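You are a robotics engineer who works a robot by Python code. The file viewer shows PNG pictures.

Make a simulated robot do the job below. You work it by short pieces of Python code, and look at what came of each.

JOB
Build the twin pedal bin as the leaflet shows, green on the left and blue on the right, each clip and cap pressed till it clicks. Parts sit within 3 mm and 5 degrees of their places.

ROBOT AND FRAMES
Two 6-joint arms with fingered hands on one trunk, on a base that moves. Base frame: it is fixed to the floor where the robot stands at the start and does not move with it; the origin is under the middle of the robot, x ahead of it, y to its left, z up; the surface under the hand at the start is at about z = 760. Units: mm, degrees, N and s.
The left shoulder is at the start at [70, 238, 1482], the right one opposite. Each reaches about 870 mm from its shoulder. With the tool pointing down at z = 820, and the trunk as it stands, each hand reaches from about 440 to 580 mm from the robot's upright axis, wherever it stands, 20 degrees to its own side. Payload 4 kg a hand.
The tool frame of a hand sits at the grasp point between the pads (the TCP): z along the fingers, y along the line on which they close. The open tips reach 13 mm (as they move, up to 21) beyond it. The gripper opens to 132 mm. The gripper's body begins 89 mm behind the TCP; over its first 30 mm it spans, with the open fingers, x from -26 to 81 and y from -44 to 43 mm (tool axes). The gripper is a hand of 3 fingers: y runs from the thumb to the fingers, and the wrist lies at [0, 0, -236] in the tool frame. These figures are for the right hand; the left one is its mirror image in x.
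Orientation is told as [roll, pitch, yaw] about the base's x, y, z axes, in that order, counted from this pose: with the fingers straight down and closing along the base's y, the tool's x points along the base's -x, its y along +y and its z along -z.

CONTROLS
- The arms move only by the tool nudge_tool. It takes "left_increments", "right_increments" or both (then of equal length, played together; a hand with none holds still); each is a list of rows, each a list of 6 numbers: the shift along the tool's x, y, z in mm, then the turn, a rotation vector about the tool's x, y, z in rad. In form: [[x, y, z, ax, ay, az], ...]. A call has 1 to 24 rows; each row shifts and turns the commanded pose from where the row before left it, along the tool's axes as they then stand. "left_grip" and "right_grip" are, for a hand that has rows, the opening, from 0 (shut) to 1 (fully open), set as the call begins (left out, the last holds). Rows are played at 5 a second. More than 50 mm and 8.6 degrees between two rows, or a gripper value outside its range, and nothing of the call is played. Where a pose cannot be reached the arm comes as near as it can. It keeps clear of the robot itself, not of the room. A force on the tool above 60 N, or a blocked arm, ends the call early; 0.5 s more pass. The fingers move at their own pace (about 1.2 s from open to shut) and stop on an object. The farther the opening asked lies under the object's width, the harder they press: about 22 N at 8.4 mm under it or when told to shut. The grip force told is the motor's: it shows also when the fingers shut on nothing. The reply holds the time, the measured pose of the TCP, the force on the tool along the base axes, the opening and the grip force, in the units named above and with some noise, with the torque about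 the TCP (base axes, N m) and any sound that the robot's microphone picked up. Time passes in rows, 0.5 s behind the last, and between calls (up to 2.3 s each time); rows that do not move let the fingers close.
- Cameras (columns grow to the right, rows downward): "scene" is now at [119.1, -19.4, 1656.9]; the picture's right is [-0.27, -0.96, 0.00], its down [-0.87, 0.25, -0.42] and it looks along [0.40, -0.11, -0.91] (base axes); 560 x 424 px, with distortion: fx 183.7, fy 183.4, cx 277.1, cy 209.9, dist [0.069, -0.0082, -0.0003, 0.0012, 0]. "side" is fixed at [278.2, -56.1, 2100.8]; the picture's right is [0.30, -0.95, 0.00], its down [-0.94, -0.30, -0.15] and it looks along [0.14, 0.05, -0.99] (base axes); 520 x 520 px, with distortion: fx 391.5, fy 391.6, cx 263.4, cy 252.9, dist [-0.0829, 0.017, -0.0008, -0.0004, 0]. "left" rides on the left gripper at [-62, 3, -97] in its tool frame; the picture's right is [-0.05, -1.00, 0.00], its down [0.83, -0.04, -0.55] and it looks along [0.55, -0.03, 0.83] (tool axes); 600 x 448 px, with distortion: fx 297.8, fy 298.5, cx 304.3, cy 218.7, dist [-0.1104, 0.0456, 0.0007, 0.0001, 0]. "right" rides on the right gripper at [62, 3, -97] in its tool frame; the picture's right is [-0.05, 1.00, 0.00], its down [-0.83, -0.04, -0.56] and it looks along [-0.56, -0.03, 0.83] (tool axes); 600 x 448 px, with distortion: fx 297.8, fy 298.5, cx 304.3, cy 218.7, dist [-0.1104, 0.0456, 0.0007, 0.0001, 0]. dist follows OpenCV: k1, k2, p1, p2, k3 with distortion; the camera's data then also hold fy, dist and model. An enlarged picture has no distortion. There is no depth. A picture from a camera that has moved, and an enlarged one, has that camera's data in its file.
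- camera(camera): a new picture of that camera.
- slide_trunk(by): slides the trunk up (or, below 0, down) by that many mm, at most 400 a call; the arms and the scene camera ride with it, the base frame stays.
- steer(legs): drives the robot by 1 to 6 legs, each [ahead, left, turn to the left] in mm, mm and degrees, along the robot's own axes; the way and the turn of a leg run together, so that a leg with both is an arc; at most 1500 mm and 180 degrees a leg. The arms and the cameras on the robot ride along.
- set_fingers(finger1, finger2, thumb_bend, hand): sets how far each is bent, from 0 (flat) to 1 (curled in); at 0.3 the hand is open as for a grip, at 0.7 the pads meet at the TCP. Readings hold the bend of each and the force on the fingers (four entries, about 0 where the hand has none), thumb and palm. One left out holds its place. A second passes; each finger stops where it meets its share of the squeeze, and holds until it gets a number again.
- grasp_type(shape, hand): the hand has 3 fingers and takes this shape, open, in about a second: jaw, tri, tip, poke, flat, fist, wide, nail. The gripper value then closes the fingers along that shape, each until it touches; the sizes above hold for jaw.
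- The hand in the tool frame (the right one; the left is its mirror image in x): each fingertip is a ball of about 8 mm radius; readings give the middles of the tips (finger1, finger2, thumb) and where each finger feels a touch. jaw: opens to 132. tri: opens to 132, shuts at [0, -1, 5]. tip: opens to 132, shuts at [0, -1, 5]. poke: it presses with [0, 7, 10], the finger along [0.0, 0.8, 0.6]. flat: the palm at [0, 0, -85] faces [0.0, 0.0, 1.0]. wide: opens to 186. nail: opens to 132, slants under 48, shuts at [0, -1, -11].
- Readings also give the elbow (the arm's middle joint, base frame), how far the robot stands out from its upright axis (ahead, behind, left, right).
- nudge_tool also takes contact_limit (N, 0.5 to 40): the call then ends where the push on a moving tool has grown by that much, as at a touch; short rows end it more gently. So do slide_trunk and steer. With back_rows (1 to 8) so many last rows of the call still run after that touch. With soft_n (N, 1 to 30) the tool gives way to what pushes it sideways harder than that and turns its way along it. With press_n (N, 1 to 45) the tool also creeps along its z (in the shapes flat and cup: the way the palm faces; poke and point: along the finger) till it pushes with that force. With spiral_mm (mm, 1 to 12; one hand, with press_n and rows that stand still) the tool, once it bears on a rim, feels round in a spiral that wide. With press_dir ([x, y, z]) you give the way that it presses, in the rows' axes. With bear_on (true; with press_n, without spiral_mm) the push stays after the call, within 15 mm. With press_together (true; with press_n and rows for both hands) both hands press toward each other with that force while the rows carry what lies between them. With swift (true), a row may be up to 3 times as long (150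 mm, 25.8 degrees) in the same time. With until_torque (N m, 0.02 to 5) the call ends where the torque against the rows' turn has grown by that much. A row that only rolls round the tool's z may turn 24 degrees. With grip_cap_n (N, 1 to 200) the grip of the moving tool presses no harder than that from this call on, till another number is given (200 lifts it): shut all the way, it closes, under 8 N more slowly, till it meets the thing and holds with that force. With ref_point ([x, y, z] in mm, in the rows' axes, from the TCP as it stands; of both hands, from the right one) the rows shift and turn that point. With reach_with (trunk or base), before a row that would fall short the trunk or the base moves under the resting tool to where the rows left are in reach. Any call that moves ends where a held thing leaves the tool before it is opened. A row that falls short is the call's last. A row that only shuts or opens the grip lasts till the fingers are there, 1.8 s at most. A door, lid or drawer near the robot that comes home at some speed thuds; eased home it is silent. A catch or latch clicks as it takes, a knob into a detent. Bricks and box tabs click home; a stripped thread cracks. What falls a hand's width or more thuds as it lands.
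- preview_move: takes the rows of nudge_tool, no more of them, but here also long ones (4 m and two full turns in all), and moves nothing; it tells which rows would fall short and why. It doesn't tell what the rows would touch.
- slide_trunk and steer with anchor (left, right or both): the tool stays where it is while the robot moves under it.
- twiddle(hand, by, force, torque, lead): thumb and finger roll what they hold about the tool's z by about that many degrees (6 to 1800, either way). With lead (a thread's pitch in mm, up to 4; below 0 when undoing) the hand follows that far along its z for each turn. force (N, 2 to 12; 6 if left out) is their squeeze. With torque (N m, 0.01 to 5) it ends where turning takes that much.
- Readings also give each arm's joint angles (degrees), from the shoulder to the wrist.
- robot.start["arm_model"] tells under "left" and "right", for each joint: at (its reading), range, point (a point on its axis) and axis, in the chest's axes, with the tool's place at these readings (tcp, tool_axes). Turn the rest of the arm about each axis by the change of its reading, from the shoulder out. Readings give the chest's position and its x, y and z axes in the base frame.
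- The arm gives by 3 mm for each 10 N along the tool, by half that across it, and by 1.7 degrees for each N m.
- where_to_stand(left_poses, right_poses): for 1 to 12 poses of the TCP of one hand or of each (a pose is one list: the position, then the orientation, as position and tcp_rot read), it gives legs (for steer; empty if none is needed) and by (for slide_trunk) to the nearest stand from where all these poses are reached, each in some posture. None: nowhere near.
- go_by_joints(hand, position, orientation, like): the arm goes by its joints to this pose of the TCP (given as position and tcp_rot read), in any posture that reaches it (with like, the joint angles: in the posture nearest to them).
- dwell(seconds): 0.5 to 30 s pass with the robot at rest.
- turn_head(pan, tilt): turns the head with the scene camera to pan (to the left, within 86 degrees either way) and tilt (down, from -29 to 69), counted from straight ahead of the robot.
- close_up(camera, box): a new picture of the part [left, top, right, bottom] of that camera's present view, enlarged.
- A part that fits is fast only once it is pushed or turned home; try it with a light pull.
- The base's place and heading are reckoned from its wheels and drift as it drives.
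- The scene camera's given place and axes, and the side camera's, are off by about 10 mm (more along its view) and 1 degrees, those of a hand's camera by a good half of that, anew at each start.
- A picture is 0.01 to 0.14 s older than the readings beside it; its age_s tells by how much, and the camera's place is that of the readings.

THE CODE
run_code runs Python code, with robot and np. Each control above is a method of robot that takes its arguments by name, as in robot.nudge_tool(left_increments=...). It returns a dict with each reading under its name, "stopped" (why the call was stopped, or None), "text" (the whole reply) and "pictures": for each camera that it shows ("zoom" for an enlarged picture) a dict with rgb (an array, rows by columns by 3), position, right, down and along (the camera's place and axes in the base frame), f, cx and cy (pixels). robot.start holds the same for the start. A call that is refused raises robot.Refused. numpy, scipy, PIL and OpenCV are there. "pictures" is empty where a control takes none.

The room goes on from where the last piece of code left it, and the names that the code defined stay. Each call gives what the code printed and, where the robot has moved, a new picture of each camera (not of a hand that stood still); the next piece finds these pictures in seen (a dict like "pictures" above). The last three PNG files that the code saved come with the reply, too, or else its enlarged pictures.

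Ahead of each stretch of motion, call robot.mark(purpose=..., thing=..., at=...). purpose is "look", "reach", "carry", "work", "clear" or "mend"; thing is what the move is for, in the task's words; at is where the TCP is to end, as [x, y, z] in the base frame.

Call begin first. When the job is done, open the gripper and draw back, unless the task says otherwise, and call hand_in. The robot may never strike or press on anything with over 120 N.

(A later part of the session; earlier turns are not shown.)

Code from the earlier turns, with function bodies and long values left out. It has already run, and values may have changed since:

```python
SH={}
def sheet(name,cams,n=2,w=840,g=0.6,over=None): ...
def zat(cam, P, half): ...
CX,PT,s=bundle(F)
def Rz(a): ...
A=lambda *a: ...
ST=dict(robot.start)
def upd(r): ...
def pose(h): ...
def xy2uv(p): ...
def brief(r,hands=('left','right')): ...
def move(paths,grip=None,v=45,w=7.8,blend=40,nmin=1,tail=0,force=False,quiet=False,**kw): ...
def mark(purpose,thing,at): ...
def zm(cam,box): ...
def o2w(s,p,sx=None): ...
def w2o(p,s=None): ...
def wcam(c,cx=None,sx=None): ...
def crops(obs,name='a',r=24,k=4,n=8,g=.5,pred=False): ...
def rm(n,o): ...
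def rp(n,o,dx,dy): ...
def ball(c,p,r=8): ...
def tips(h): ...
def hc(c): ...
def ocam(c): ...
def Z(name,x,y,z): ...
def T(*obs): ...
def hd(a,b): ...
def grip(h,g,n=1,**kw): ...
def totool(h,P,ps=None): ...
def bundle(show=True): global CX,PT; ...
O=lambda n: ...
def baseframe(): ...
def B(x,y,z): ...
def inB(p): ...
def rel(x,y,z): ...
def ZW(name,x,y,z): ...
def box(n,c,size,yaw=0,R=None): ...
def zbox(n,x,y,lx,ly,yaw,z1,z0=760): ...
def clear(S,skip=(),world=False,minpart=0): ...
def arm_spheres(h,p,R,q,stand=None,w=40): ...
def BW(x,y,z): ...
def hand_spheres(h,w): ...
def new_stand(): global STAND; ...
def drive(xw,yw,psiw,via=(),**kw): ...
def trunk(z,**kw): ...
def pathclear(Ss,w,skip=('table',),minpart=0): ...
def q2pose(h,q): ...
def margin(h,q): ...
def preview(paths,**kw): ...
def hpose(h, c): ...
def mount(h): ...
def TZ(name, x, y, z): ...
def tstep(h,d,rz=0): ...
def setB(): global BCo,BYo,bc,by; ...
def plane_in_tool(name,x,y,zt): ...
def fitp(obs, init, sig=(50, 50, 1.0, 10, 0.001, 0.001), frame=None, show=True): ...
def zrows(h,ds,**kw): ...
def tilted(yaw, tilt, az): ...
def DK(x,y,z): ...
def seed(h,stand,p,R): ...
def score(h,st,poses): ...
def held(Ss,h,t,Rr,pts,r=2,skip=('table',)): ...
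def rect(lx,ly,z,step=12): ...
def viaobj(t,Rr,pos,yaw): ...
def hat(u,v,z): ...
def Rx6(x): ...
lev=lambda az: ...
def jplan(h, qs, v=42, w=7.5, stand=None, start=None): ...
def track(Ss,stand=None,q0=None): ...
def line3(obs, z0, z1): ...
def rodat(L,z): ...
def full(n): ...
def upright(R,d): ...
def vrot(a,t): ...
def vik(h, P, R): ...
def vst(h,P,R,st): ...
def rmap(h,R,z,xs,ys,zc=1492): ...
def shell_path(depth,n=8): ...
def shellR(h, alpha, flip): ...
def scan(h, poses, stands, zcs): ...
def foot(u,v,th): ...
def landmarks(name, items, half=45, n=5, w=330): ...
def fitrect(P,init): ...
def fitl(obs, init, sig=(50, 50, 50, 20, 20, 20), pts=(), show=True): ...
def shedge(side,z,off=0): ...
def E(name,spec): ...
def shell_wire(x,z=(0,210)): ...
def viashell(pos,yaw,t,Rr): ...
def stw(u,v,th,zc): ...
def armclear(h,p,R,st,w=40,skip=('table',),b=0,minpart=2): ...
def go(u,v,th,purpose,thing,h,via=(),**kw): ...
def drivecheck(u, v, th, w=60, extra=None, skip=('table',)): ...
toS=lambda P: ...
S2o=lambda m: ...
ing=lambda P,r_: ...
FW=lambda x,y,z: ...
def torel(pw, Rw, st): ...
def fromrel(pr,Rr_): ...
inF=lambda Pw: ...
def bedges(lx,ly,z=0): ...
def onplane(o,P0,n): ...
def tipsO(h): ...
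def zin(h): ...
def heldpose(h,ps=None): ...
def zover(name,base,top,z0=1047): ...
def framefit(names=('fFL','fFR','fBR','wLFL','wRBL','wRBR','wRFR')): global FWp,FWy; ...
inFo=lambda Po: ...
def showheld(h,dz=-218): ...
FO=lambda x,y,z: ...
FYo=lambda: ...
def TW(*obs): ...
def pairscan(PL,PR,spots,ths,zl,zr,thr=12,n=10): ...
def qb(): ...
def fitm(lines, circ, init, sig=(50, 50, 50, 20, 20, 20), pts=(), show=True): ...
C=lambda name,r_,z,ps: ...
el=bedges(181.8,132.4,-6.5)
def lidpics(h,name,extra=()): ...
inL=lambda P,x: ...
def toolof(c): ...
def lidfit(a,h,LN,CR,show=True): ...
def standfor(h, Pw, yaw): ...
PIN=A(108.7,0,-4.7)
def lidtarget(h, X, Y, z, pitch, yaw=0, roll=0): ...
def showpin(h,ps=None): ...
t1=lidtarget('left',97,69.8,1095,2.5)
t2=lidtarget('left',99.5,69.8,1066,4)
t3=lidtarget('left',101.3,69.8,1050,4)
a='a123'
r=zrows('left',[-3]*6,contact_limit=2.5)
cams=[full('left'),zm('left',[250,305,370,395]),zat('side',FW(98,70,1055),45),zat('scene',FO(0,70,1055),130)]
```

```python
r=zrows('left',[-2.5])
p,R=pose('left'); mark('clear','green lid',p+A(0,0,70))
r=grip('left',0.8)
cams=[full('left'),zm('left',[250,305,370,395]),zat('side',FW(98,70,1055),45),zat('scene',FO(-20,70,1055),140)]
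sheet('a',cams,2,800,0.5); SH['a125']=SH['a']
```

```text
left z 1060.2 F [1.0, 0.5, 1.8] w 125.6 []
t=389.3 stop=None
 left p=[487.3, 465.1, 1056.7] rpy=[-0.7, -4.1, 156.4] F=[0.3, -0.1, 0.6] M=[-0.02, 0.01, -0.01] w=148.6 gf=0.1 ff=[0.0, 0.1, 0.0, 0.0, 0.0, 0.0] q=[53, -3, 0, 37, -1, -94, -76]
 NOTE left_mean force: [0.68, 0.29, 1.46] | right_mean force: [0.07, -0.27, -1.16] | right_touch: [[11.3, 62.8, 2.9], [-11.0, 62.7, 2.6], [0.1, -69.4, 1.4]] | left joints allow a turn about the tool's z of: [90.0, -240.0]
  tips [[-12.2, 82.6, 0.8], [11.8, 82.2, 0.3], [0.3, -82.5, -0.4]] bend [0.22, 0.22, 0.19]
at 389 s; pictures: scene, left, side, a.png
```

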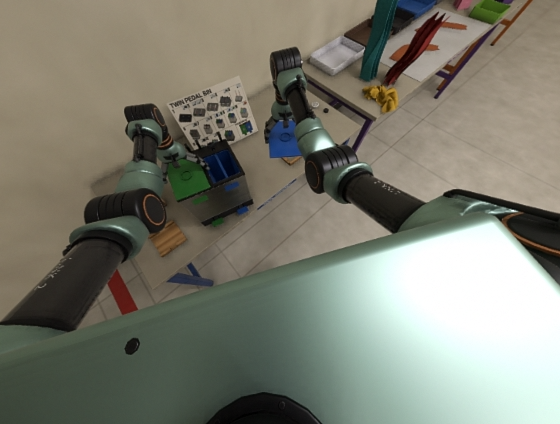

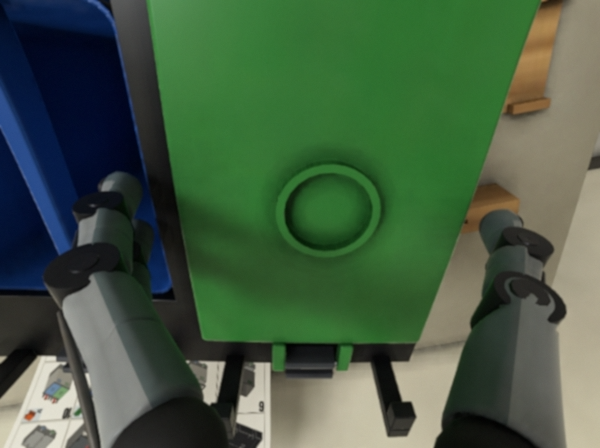

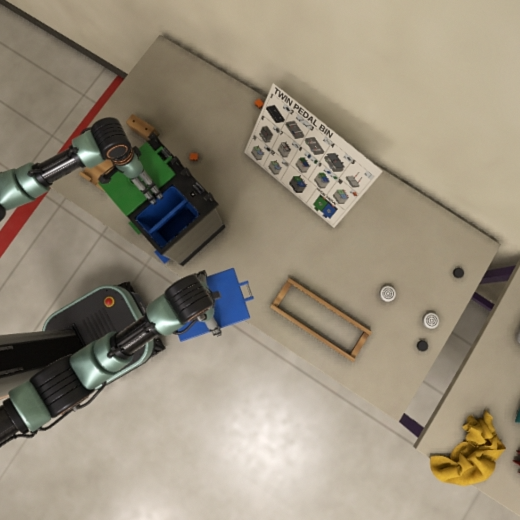

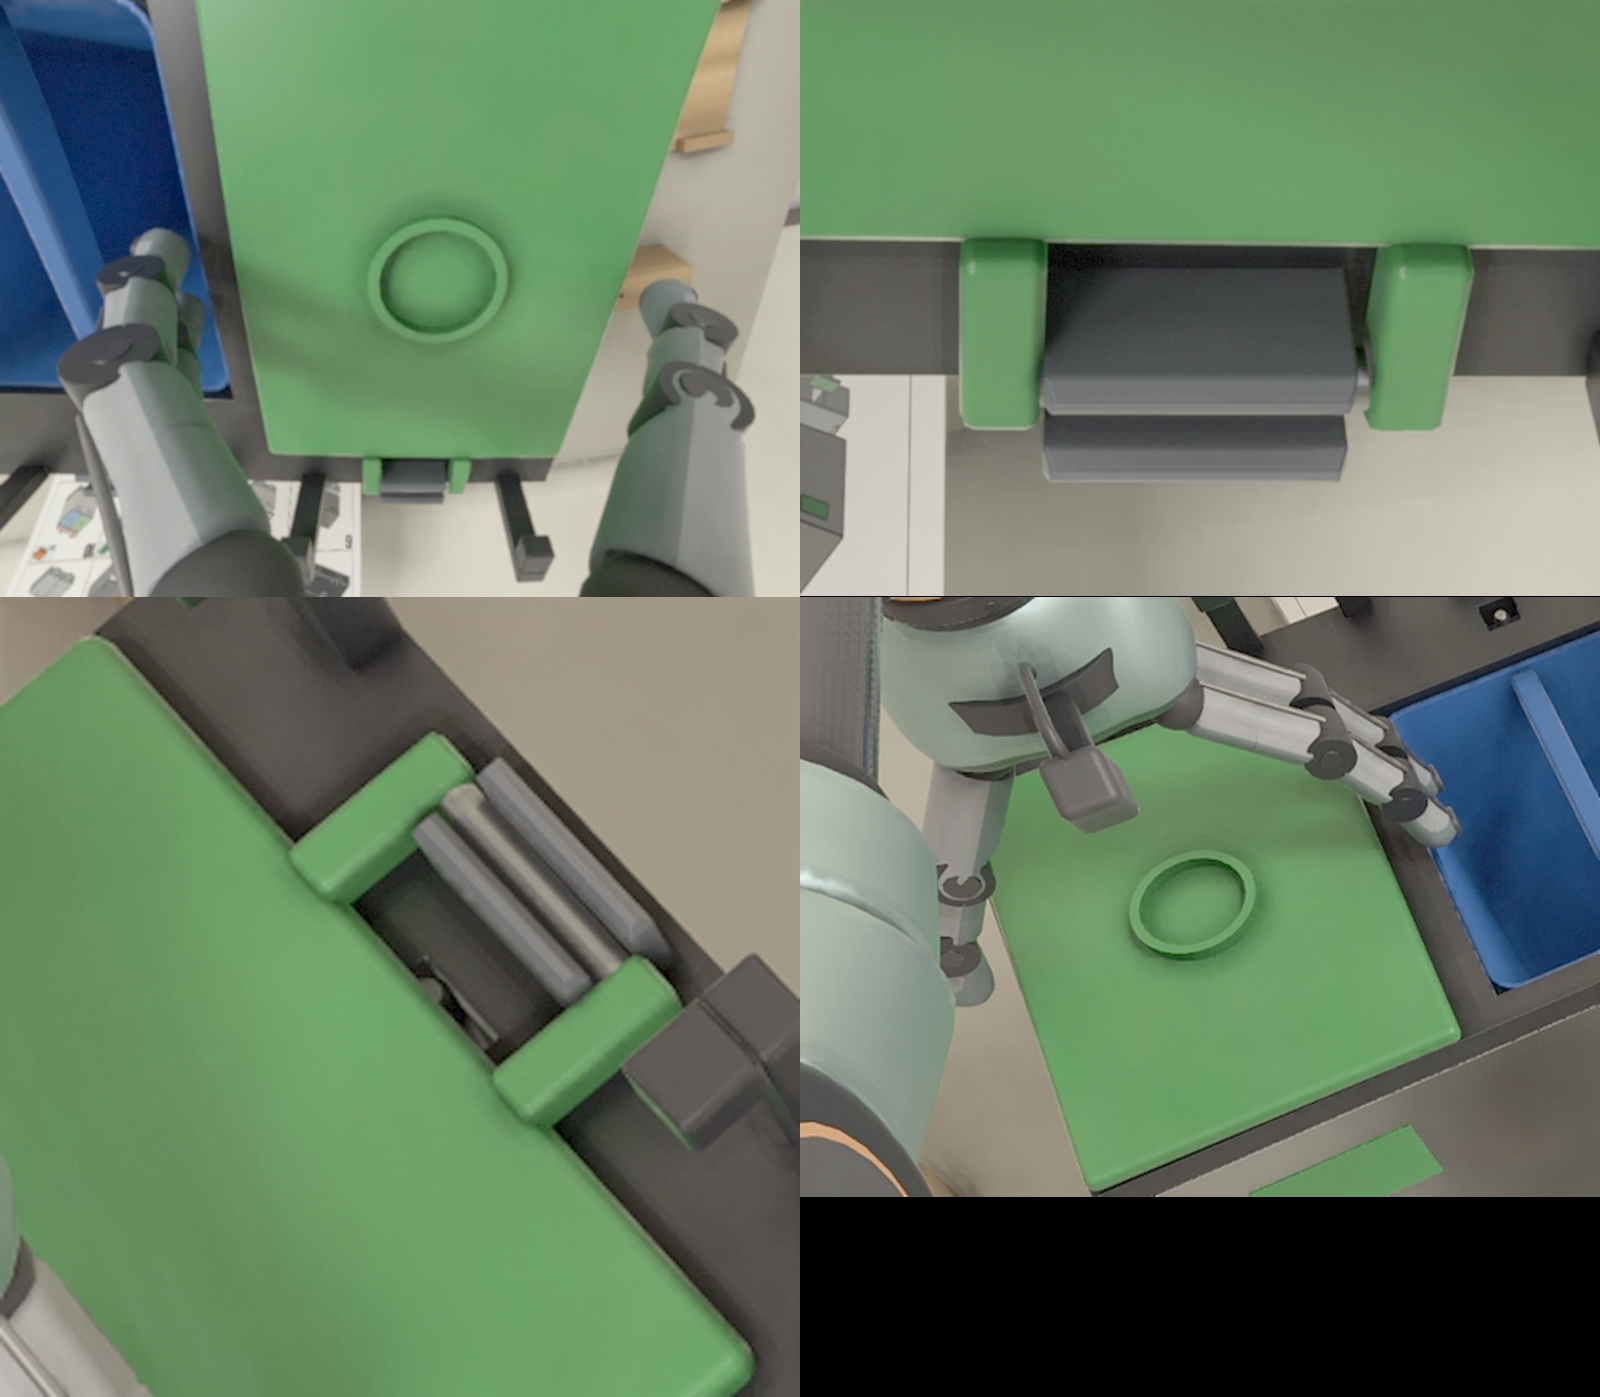

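```python
a='a125'
fe=dict(wRL=((-87.6,-8,0),(55.5,-8,0)),wB=((55.5,-128,0),(55.5,128,0)),B=((111.2,-139.4,0),(111.2,139.4,0)),L=((-99,139.4,0),(111.2,139.4,0)),R=((-99,-139.4,0),(111.2,-139.4,0)),F=((-99,-139.4,0),(-99,139.4,0)))
xf=fitm(E(a,[(fe['wRL'],[(158,30),(194,210),(231,385)]),(fe['wB'],[(20,392),(222,398)]),(fe['B'],[(810,373),(940,374),(1460,375),(1580,375)])]),[],(*FO(0,0,1044.6),FYo(),0,0),sig=(50,50,2,20,.1,.1),pts=[((94.2,54.8,0),(a,1057,267)),((94.2,84.8,0),(a,1343,268)),((111.2,139.4,0),(a,550,481))])
xlid=fitm(E(a,[(el['R'],[(198,20),(228,215),(267,440)]),(el['L'],[(713,20),(634,260),(562,445)]),(el['B'],[(820,237),(1200,243),(1580,248)])]),C(a,22.1,0,[(367,280),(508,277),(440,218),(436,343)]),(*FO(-7.4,70,1055),FYo(),0,0),sig=(50,50,50,20,.2,.2))
print('lid in frame',inL(xlid[:3],xf),xlid[3]-xf[3],'pin',inL(xlid[:3]+Rx6(xlid)@PIN,xf))
print('scene: front corners',[inFo(Z(a,x,y,1047)) for x,y in [(1088,1186),(1460,1030)]],'ring',inFo(Z(a,1192,902,1055)),'window corner',inFo(Z(a,1496,994,1044.6)))
```

```text
fit [ 462.5  402.5 1046.   -23.4   -0.    -0. ] +- [0.7 0.5 0.6 0.1 0.1 0.1] 
 res [-0.3, -0.3, 0.4, 0.2, -0.2, 0.2, 0.2, 0.1, 0.0, -0.2, 0.0, 0.3, -1.2, 0.3, 0.8]
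fit [ 484.4  470.1 1057.   -24.    -0.2   -0. ] +- [0.4 0.2 0.3 0.2 0.2 0.2] 
 res [0.0, -0.4, -0.1, 0.5, -0.5, 0.5, 0.2, 0.2, 0.1, 0.3, 0.2, 0.4, 0.1]
lid in frame [-6.8 70.8 11.1] -0.575575644606861 pin [101.9  69.7   6.7]
scene: front corners [array([ -95.7,  138.5, 1047. ]), array([ -96.6,    6.7, 1047. ])] ring [  -6.4   72.6 1055. ] window corner [ -86.6   -9.3 1044.6]
at 389 s; pictures: none, as the robot has not moved
```

```python
cams=[zat('side',FW(-70,0,1047),45),zat('side',FW(60,0,1047),45),zat('scene',FO(-90,0,1047),40),zat('scene',FO(-90,135,1047),40),zm('left',[100,0,220,90]),zm('left',[380,300,460,360])]
sheet('a',cams,3,560,0.5); SH['a126']=SH['a']
```

```text
at 389 s; pictures: a.png
```

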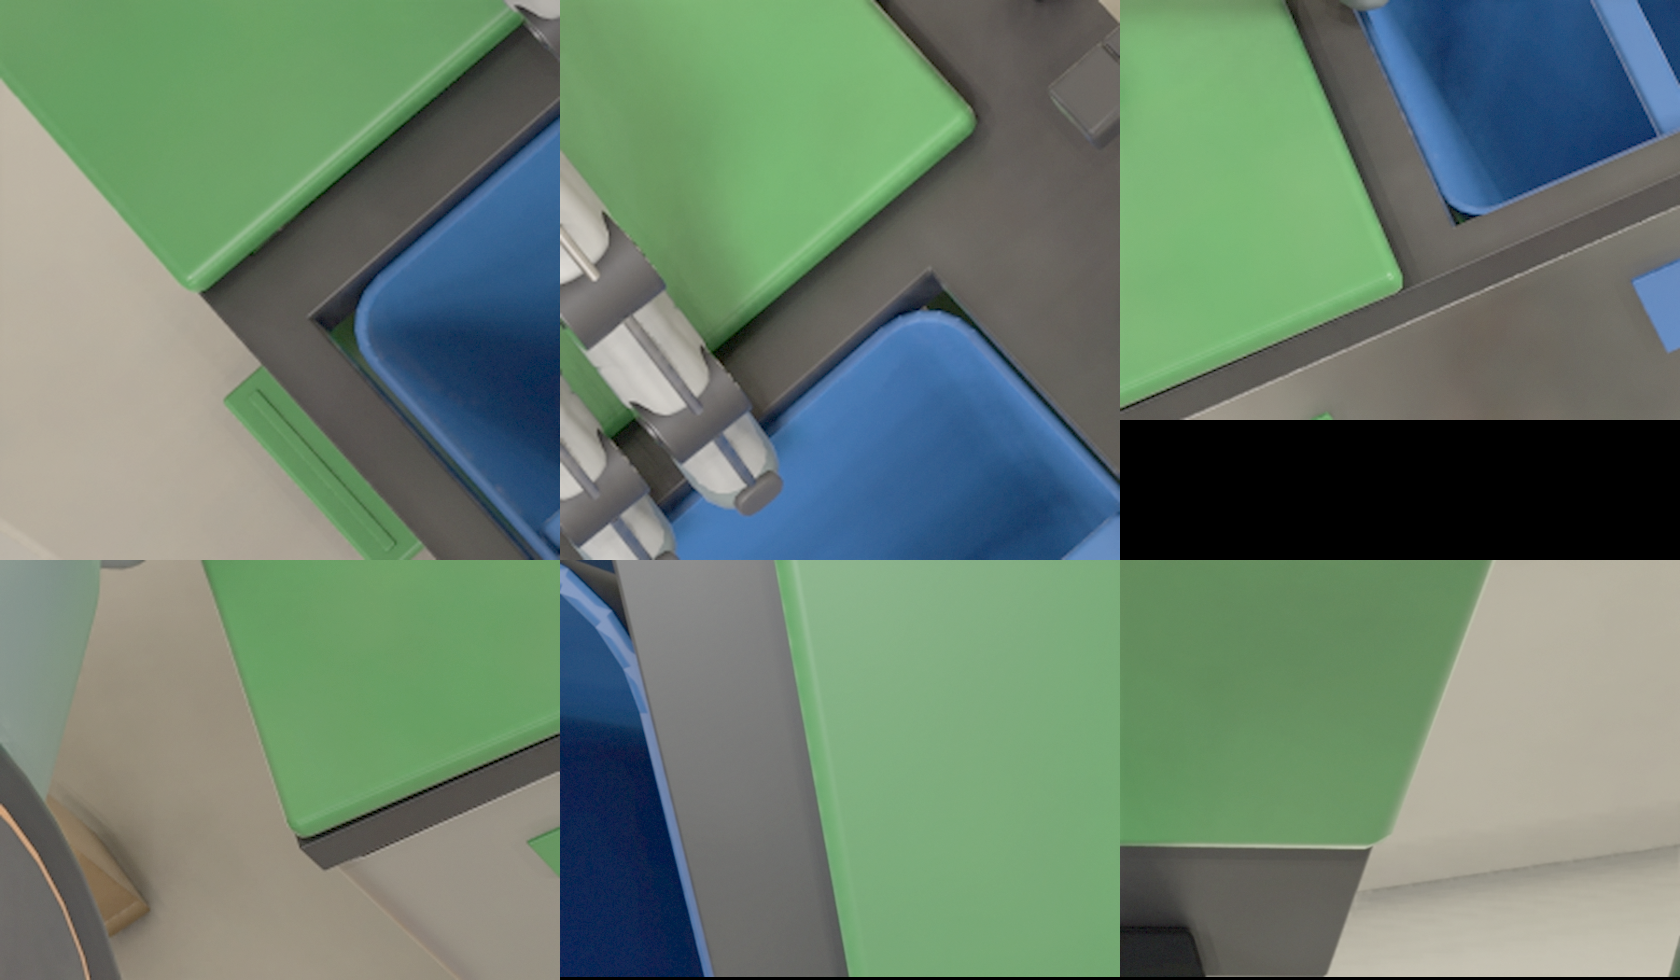

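```python
print([inFo(t) for t in tipsO('left')])
ey=Rz(FYo())@A(0,1,0)
p,R=pose('left'); th=inFo(tipsO('left')[2])
t=p+ey*(148.3-th[1])+A(0,0,1051.3-th[2])
mark('mend','green lid',t-4*ey)
r=move({'left':[(t,R)]},v=3,tail=1); print([inFo(t_) for t_ in tipsO('left')])
cams=[full('left'),zat('scene',FO(0,140,1050),40),zat('side',FW(-70,0,1047),45)]
sheet('a',cams,2,800,0.5); SH['a127']=SH['a']
```

```text
[array([ -17.3,  -13.2, 1055.8]), array([   6.7,  -12.9, 1054.6]), array([  -4. ,  151.8, 1058.1])]
t=390.6 stop=None
 left p=[484.8, 460.4, 1049.1] rpy=[-0.7, -4.1, 156.4] F=[0.4, 0.1, -0.5] M=[-0.03, -0.02, -0.01] w=148.5 gf=0.1 ff=[0.1, 0.0, 0.0, 0.1, 0.0, 0.0] q=[54, -3, 0, 35, -2, -92, -76]
 NOTE right_touch: [[12.2, 62.7, 2.2], [-11.2, 63.6, 3.1], [-0.1, -69.3, 0.8]] | left joints allow a turn about the tool's z of: [90.0, -240.0]
[array([ -17.7,  -18.5, 1048.2]), array([   6.8,  -19. , 1045.5]), array([  -4.4,  146.5, 1050.5])]
at 391 s; pictures: scene, left, side, a.png
```

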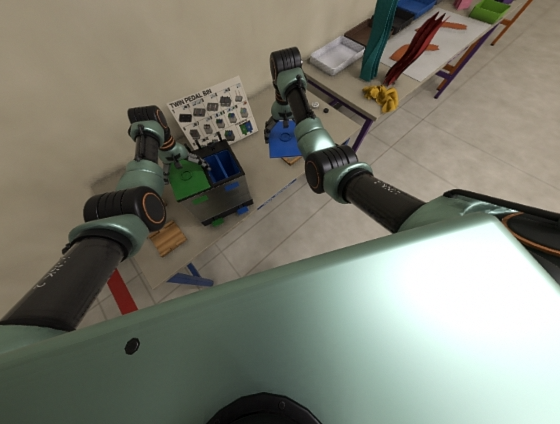

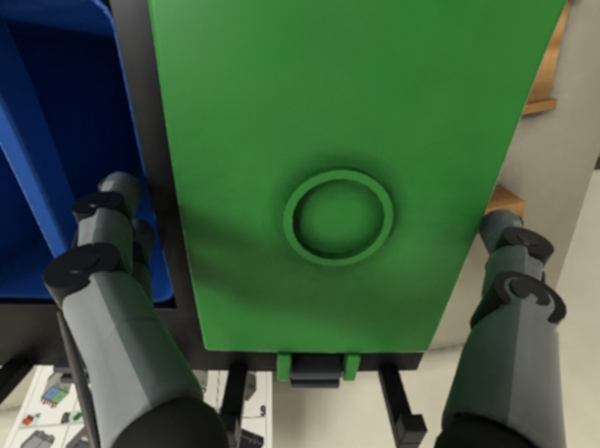

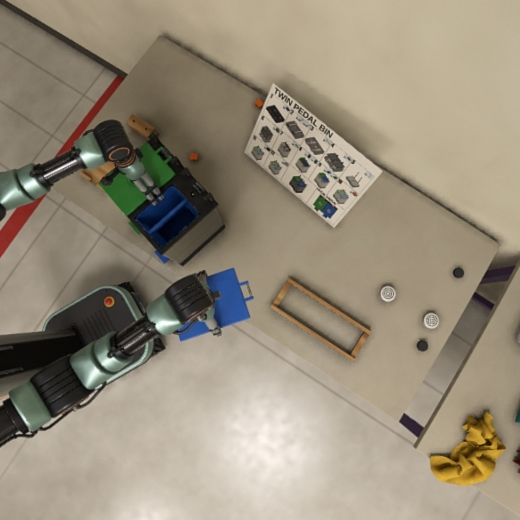

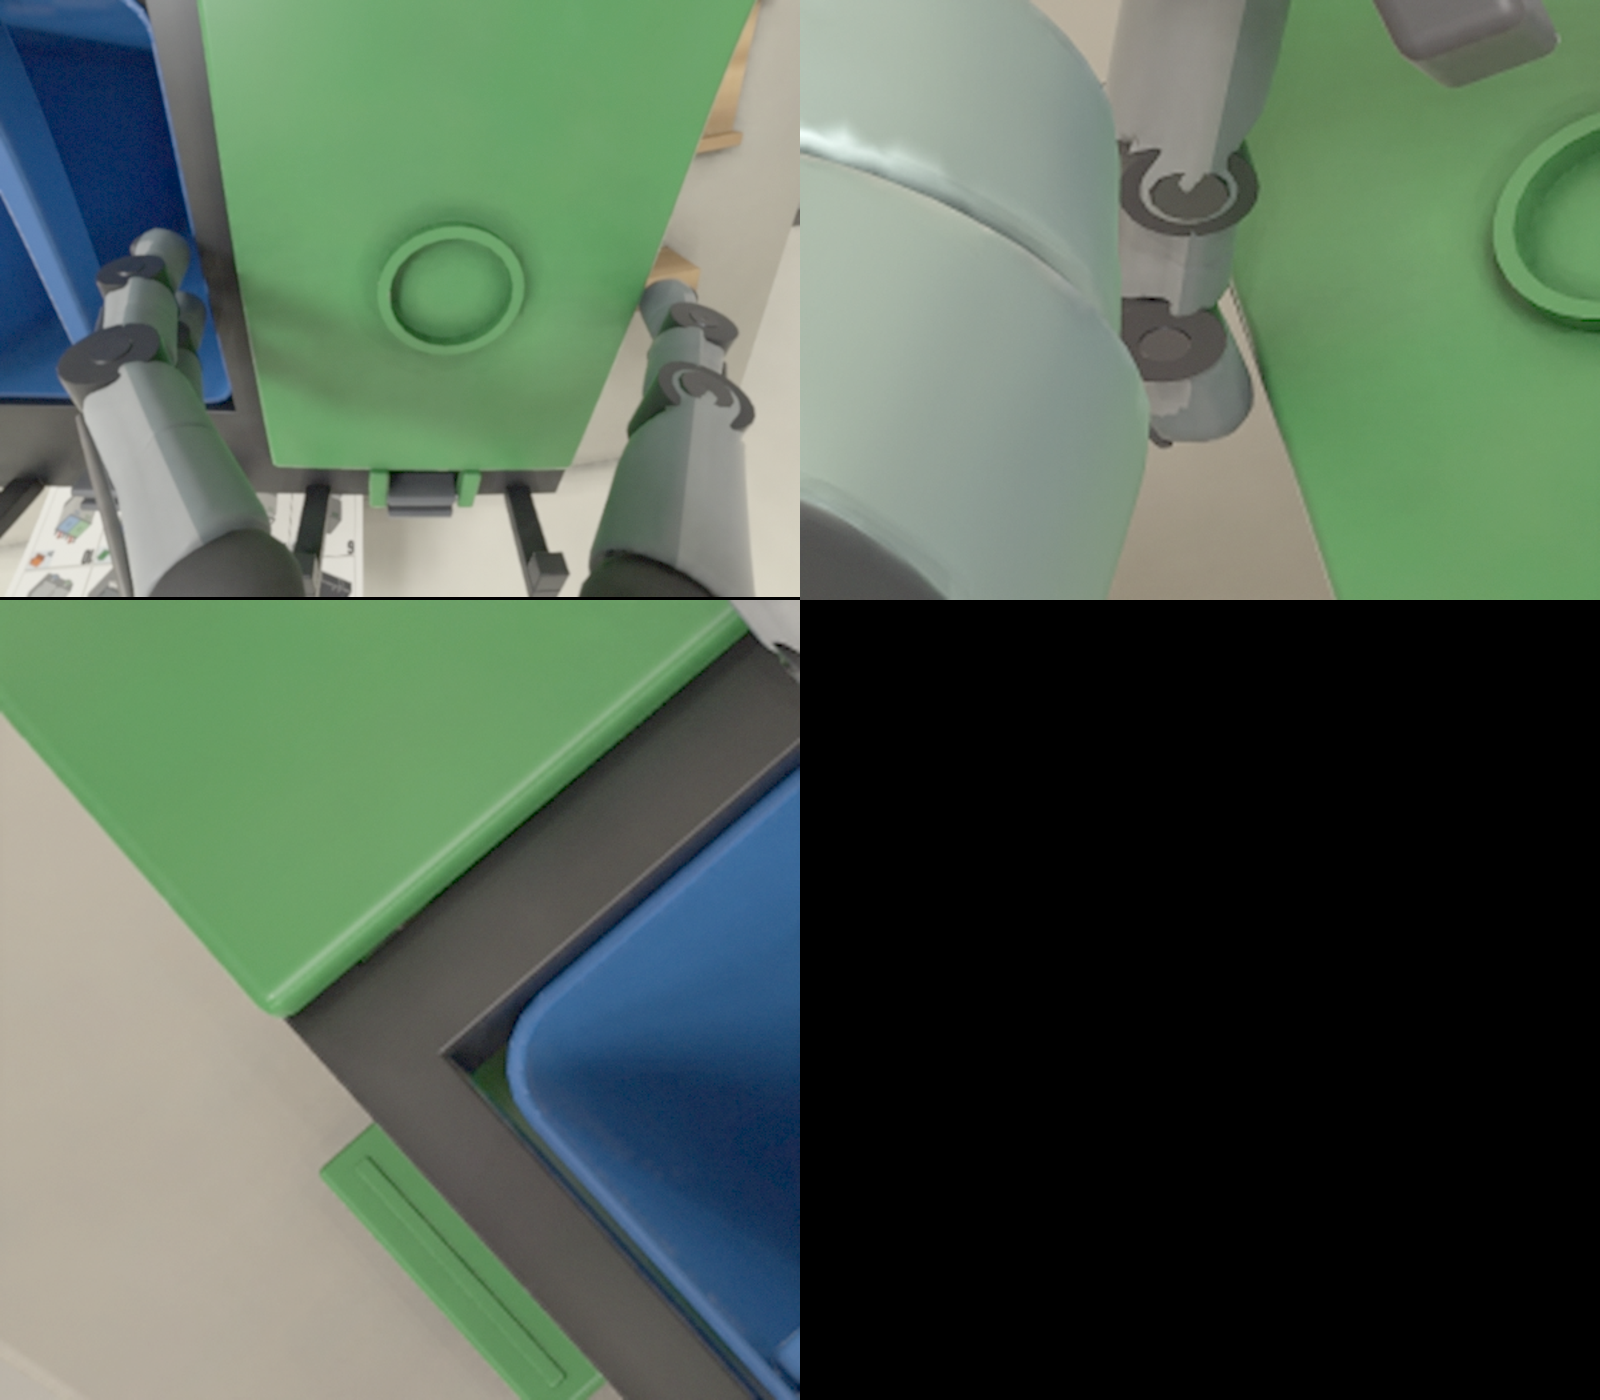

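```python
p,R=pose('left')
rows=[[float(x) for x in R.T@(-ey*1.8+A(0,0,0.2))]+[0.,0.,0.] for _ in range(3)]
r=upd(robot.nudge_tool(left_increments=rows,contact_limit=2.5)); brief(r,['left']); print([inFo(t_) for t_ in tipsO('left')])
cams=[full('left'),zm('left',[255,315,375,405]),zat('side',FW(-70,0,1047),45),zat('side',FW(60,0,1047),45)]
sheet('a',cams,2,700,0.5); SH['a128']=SH['a']
```

```text
t=391.7 stop=None
 left p=[483.3, 456.0, 1049.6] rpy=[-0.8, -4.2, 156.4] F=[-0.2, 2.3, 1.3] M=[0.01, -0.01, 0.02] w=148.8 gf=0.0 ff=[0.1, 0.0, 0.1, 0.1, 1.3, 0.0] q=[55, -4, 0, 33, -2, -92, -75]
 NOTE left_touch: [-, -, [-0.1, -77.8, 2.3]] | right_touch: [[11.7, 63.1, 3.4], [-11.8, 63.2, 2.7], [-0.1, -69.0, 0.8]] | left joints allow a turn about the tool's z of: [90.0, -240.0]
[array([ -17.4,  -23.2, 1048.5]), array([   7.2,  -23.6, 1045.8]), array([  -4.3,  144.2, 1052.5])]
at 392 s; pictures: scene, left, side, a.png
```

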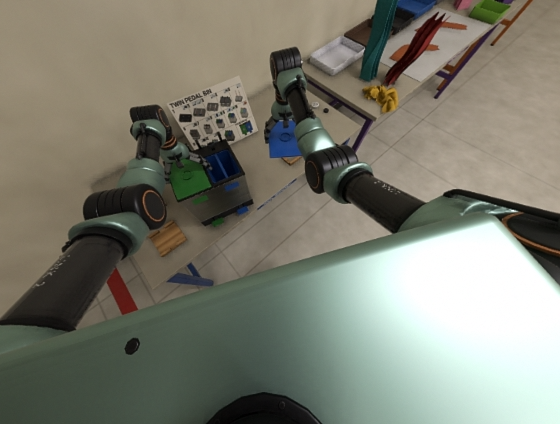

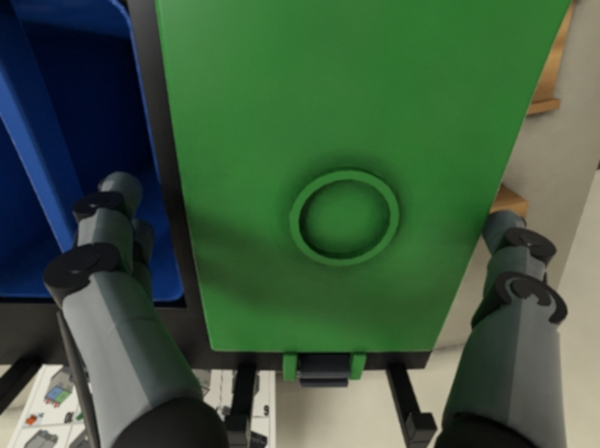

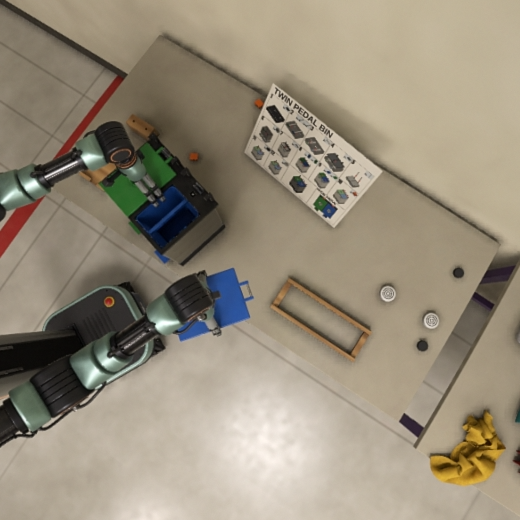

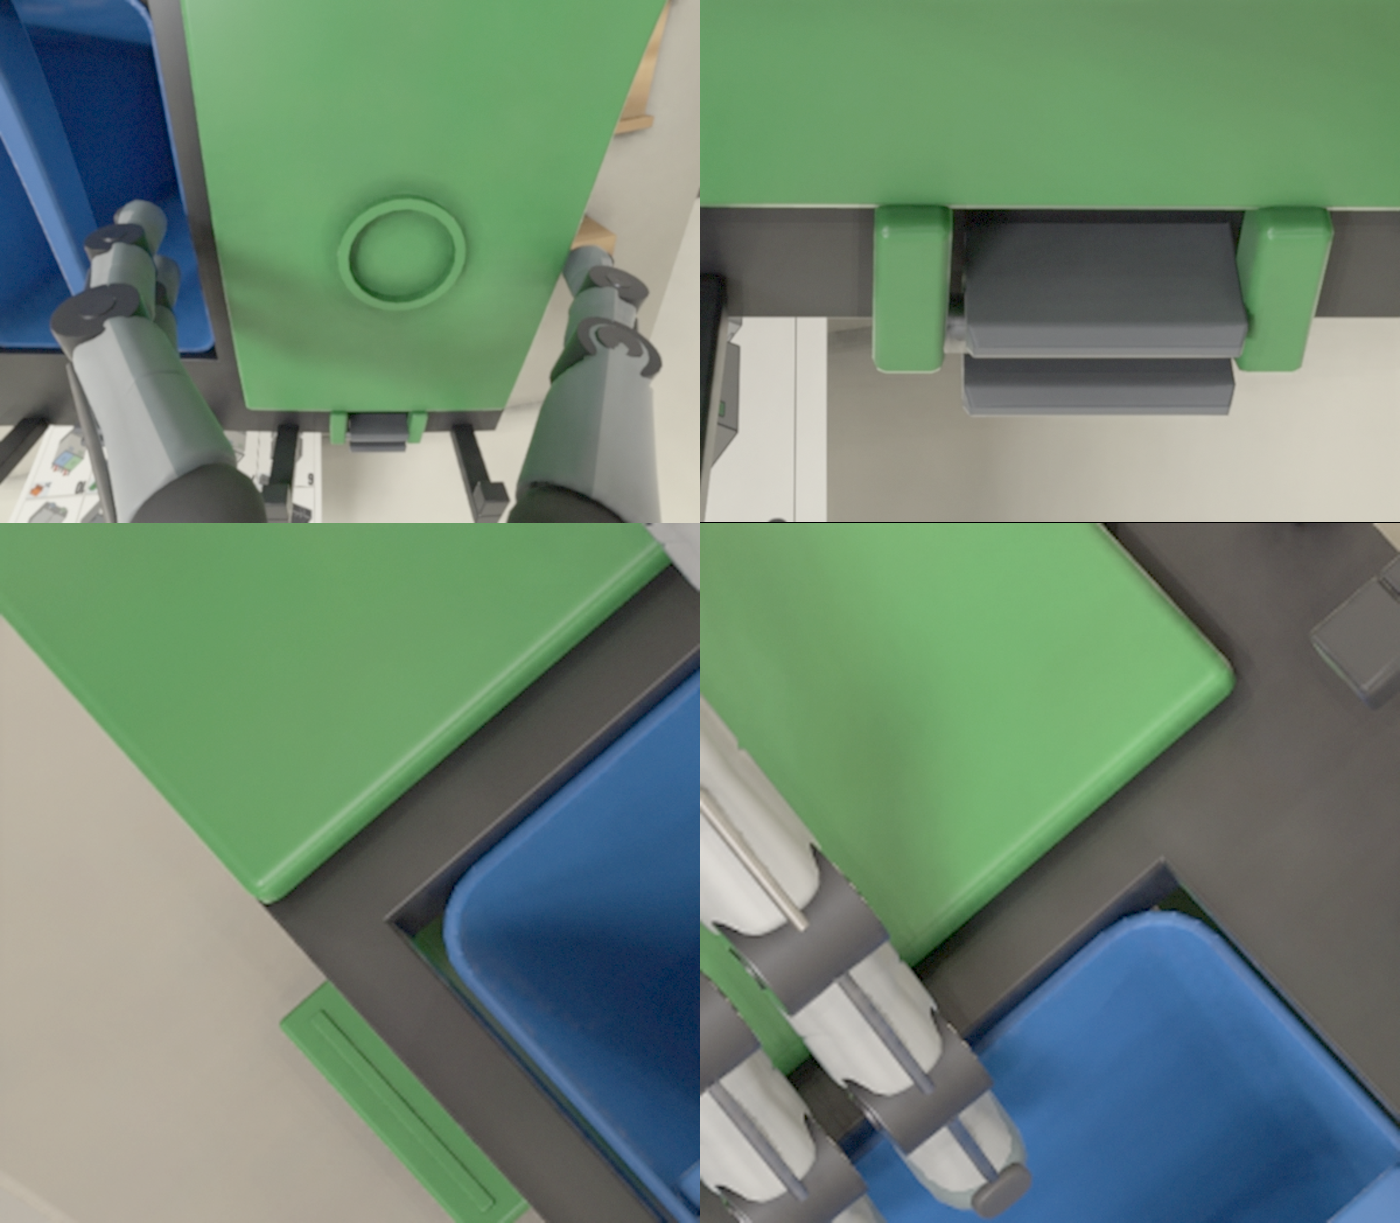

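```python
a='a128'
print('lid inner edge',[inF(ZW(a,x,y,1046)) for x,y in [(285,898),(660,574),(930,955),(1225,697)]])
print('window edge',[inF(ZW(a,x,y,1044.6)) for x,y in [(385,917),(690,652),(1000,1005),(1162,857)]])
print('before',[inF(ZW('a126',x,y,1046)) for x,y in [(210,288),(515,27),(725,345),(968,135)]])
print('seat',[inFo(Z(a,x,y,1044.6)) for x,y in [(968,222),(1228,223)]],'arms inner',[inFo(Z(a,x,y,1053.5)) for x,y in [(951,235),(1253,237),(943,365),(1240,365)]])
for n in ('oc1a','oc1b','oc1c','oc1d'): print(n,PT[n],xy2uv(PT[n]))
a='a106'
for z in (774,):
    o1=fitrect([ZW(a,x,y,z) for x,y in [(1334,150),(1331,220),(1345,137),(1445,143),(1456,152),(1452,222),(1340,229),(1440,232)]],(708,353,-75,28,22))
    o2=fitrect([ZW(a,x,y,z) for x,y in [(216,771),(272,730),(287,731),(346,802),(345,818),(297,851),(280,850),(213,786)]],(995,190,-110,28,22))
print(xy2uv(o1[:2]),xy2uv(o2[:2]))
print('tri',TW((a,1334,137),(a,221,284)),TW((a,1456,143),(a,359,265)),TW((a,1452,232),(a,292,160)),TW((a,1331,228),(a,149,186)))
```

```text
lid inner edge [array([ -96.9,    3.5, 1046. ]), array([ -26.6,    3.5, 1046. ]), array([  21.8,    3.4, 1046. ]), array([  78.5,    3.8, 1046. ])]
window edge [array([ -88.3,   -7.8, 1044.6]), array([ -30.9,   -7.6, 1044.6]), array([  24.4,   -8.6, 1044.6]), array([  56.1,   -7.7, 1044.6])]
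before [array([ -97.8,    7.3, 1046. ]), array([ -26.6,    7. , 1046. ]), array([  19.3,    5.8, 1046. ]), array([  77.4,    5.8, 1046. ])]
seat [array([  97.4,   55.7, 1044.6]), array([  97.4,   85.5, 1044.6])] arms inner [array([  87.1,   53.4, 1053.5]), array([  87.2,   85.6, 1053.5]), array([ 110.2,   53.2, 1053.5]), array([ 110.2,   87.1, 1053.5])]
oc1a [724.7 349.5 773. ] [603.1 532.5]
oc1b [704.1 344.8 771.3] [584.5 522.4]
oc1c [696.4 368.9 775.6] [570.6 543.6]
oc1d [716.9 374.4 776. ] [588.9 554.4]
rect [710.1 359.7 -73.8  29.   22.6] res [ 0.2 -0.2  0.3 -0.3 -0.1  0.1  0.1 -0.1]
rect [ 983.1  201.3 -121.2   27.    30. ] res [ 1.3  0.6 -2.  -1.7  1.4  0.3 -0.8  0.8]
[586.3 538.5] [891.9 459.8]
tri (array([711.3, 371.3, 793.4]), [0.7054611023178831, 0.7054611023180677]) (array([734.8, 357.3, 748.6]), [1.4933858851493573, 1.4933858851493607]) (array([713.4, 351. , 746.7]), [1.0825240519560337, 1.0825240519561554]) (array([691.4, 365.1, 792.1]), [1.6771911176668353, 1.6771911176669463])
at 392 s; pictures: none, as the robot has not moved
```

```python
cams=[zm('side',[215,60,305,150]),zm('side',[245,88,275,118]),SH['a105'][3][0],SH['a106'][1][0]]
sheet('a',cams,2,800,0.6); SH['a129']=SH['a']
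print({k:ST[k] for k in ST if 'stand' in k or 'out' in k})
```

```text
{'stands out': [708.0, 254.0, 296.0, 296.0], "left joints allow a turn about the tool's z of": [90.0, -240.0], "right joints allow a turn about the tool's z of": [240.0, -90.0]}
at 392 s; pictures: a.png
```

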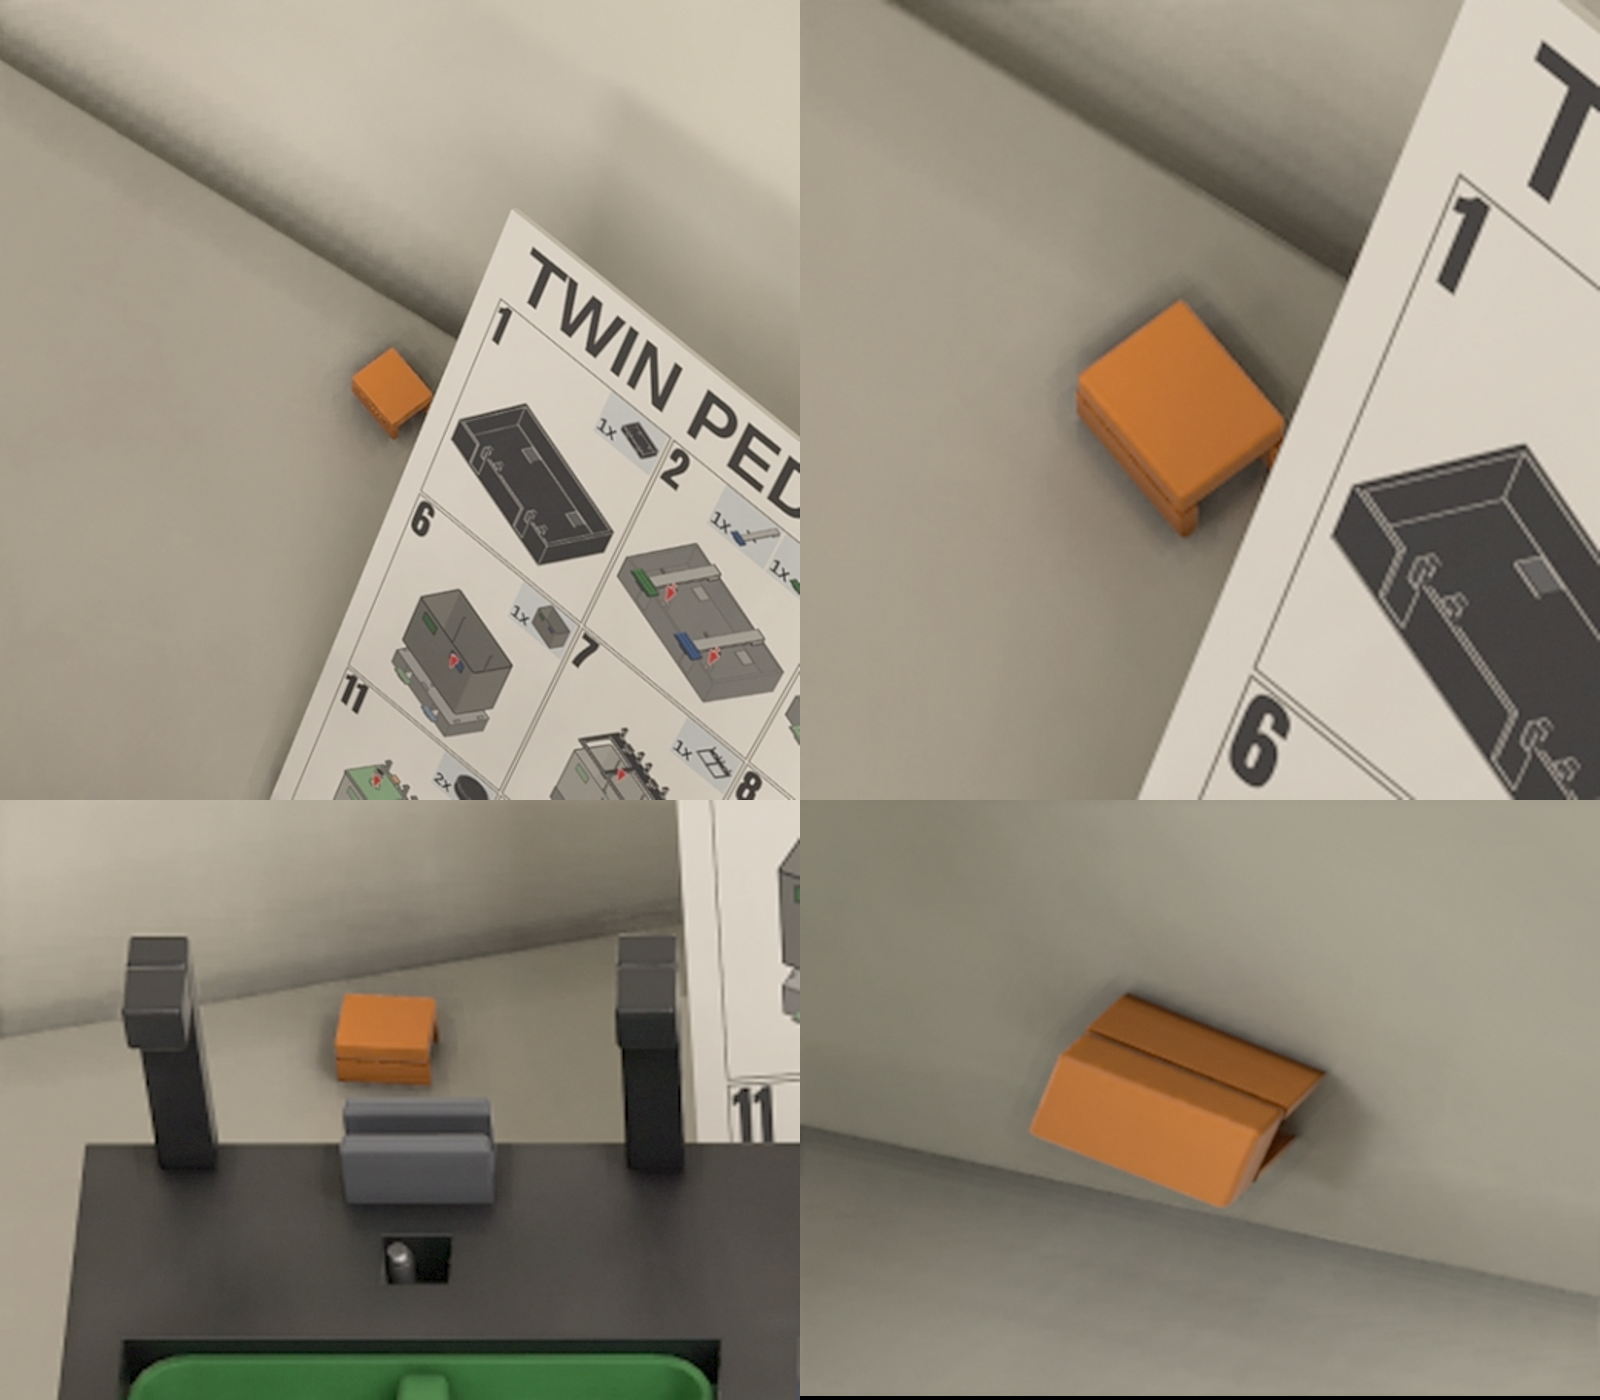

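```python
a='a129'
UV=lambda P: np.r_[xy2uv(P),P[2]]
print('clip top corners',[UV(ZW(a,x,y,775)) for x,y in [(1078,377),(1182,298),(1289,425),(1181,503)]])
print('tri',[UV(TW(o1_,o2_)[0]) for o1_,o2_ in [((a,1182,298),(a,343,995)),((a,1289,425),(a,438,998)),((a,1181,503),(a,428,1045)),((a,1078,377),(a,335,1042))]])
print('table back edge',[UV(ZW(a,x,y,760)) for x,y in [(5,62),(455,335)]])
cams=[zm('side',[0,0,180,180]),zm('side',[20,130,120,230]),SH['a105'][0][0],SH['a107'][3][0]]
sheet('a',cams,2,800,0.6); SH['a130']=SH['a']
for n in ('leafTL','leafBL','leafBR','leafTR'): print(n,UV(PT[n]))
```

```text
clip top corners [array([880.8, 477.3, 775. ]), array([901.8, 470.9, 775. ]), array([893.2, 443.8, 775. ]), array([872. , 450.9, 775. ])]
tri [array([903.2, 472.1, 772.6]), array([894.1, 444.6, 773.5]), array([872.3, 451.4, 775.1]), array([881.6, 478.1, 774. ])]
table back edge [array([924.2, 689.7, 760. ]), array([928.2, 457.1, 760. ])]
leafTL [ 849.4  380.1 1025.6]
leafBL [701.4 399.5 766.4]
leafBR [648.1 -15.5 766.4]
leafTR [ 796.3  -35.  1025.1]
at 392 s; pictures: a.png
```

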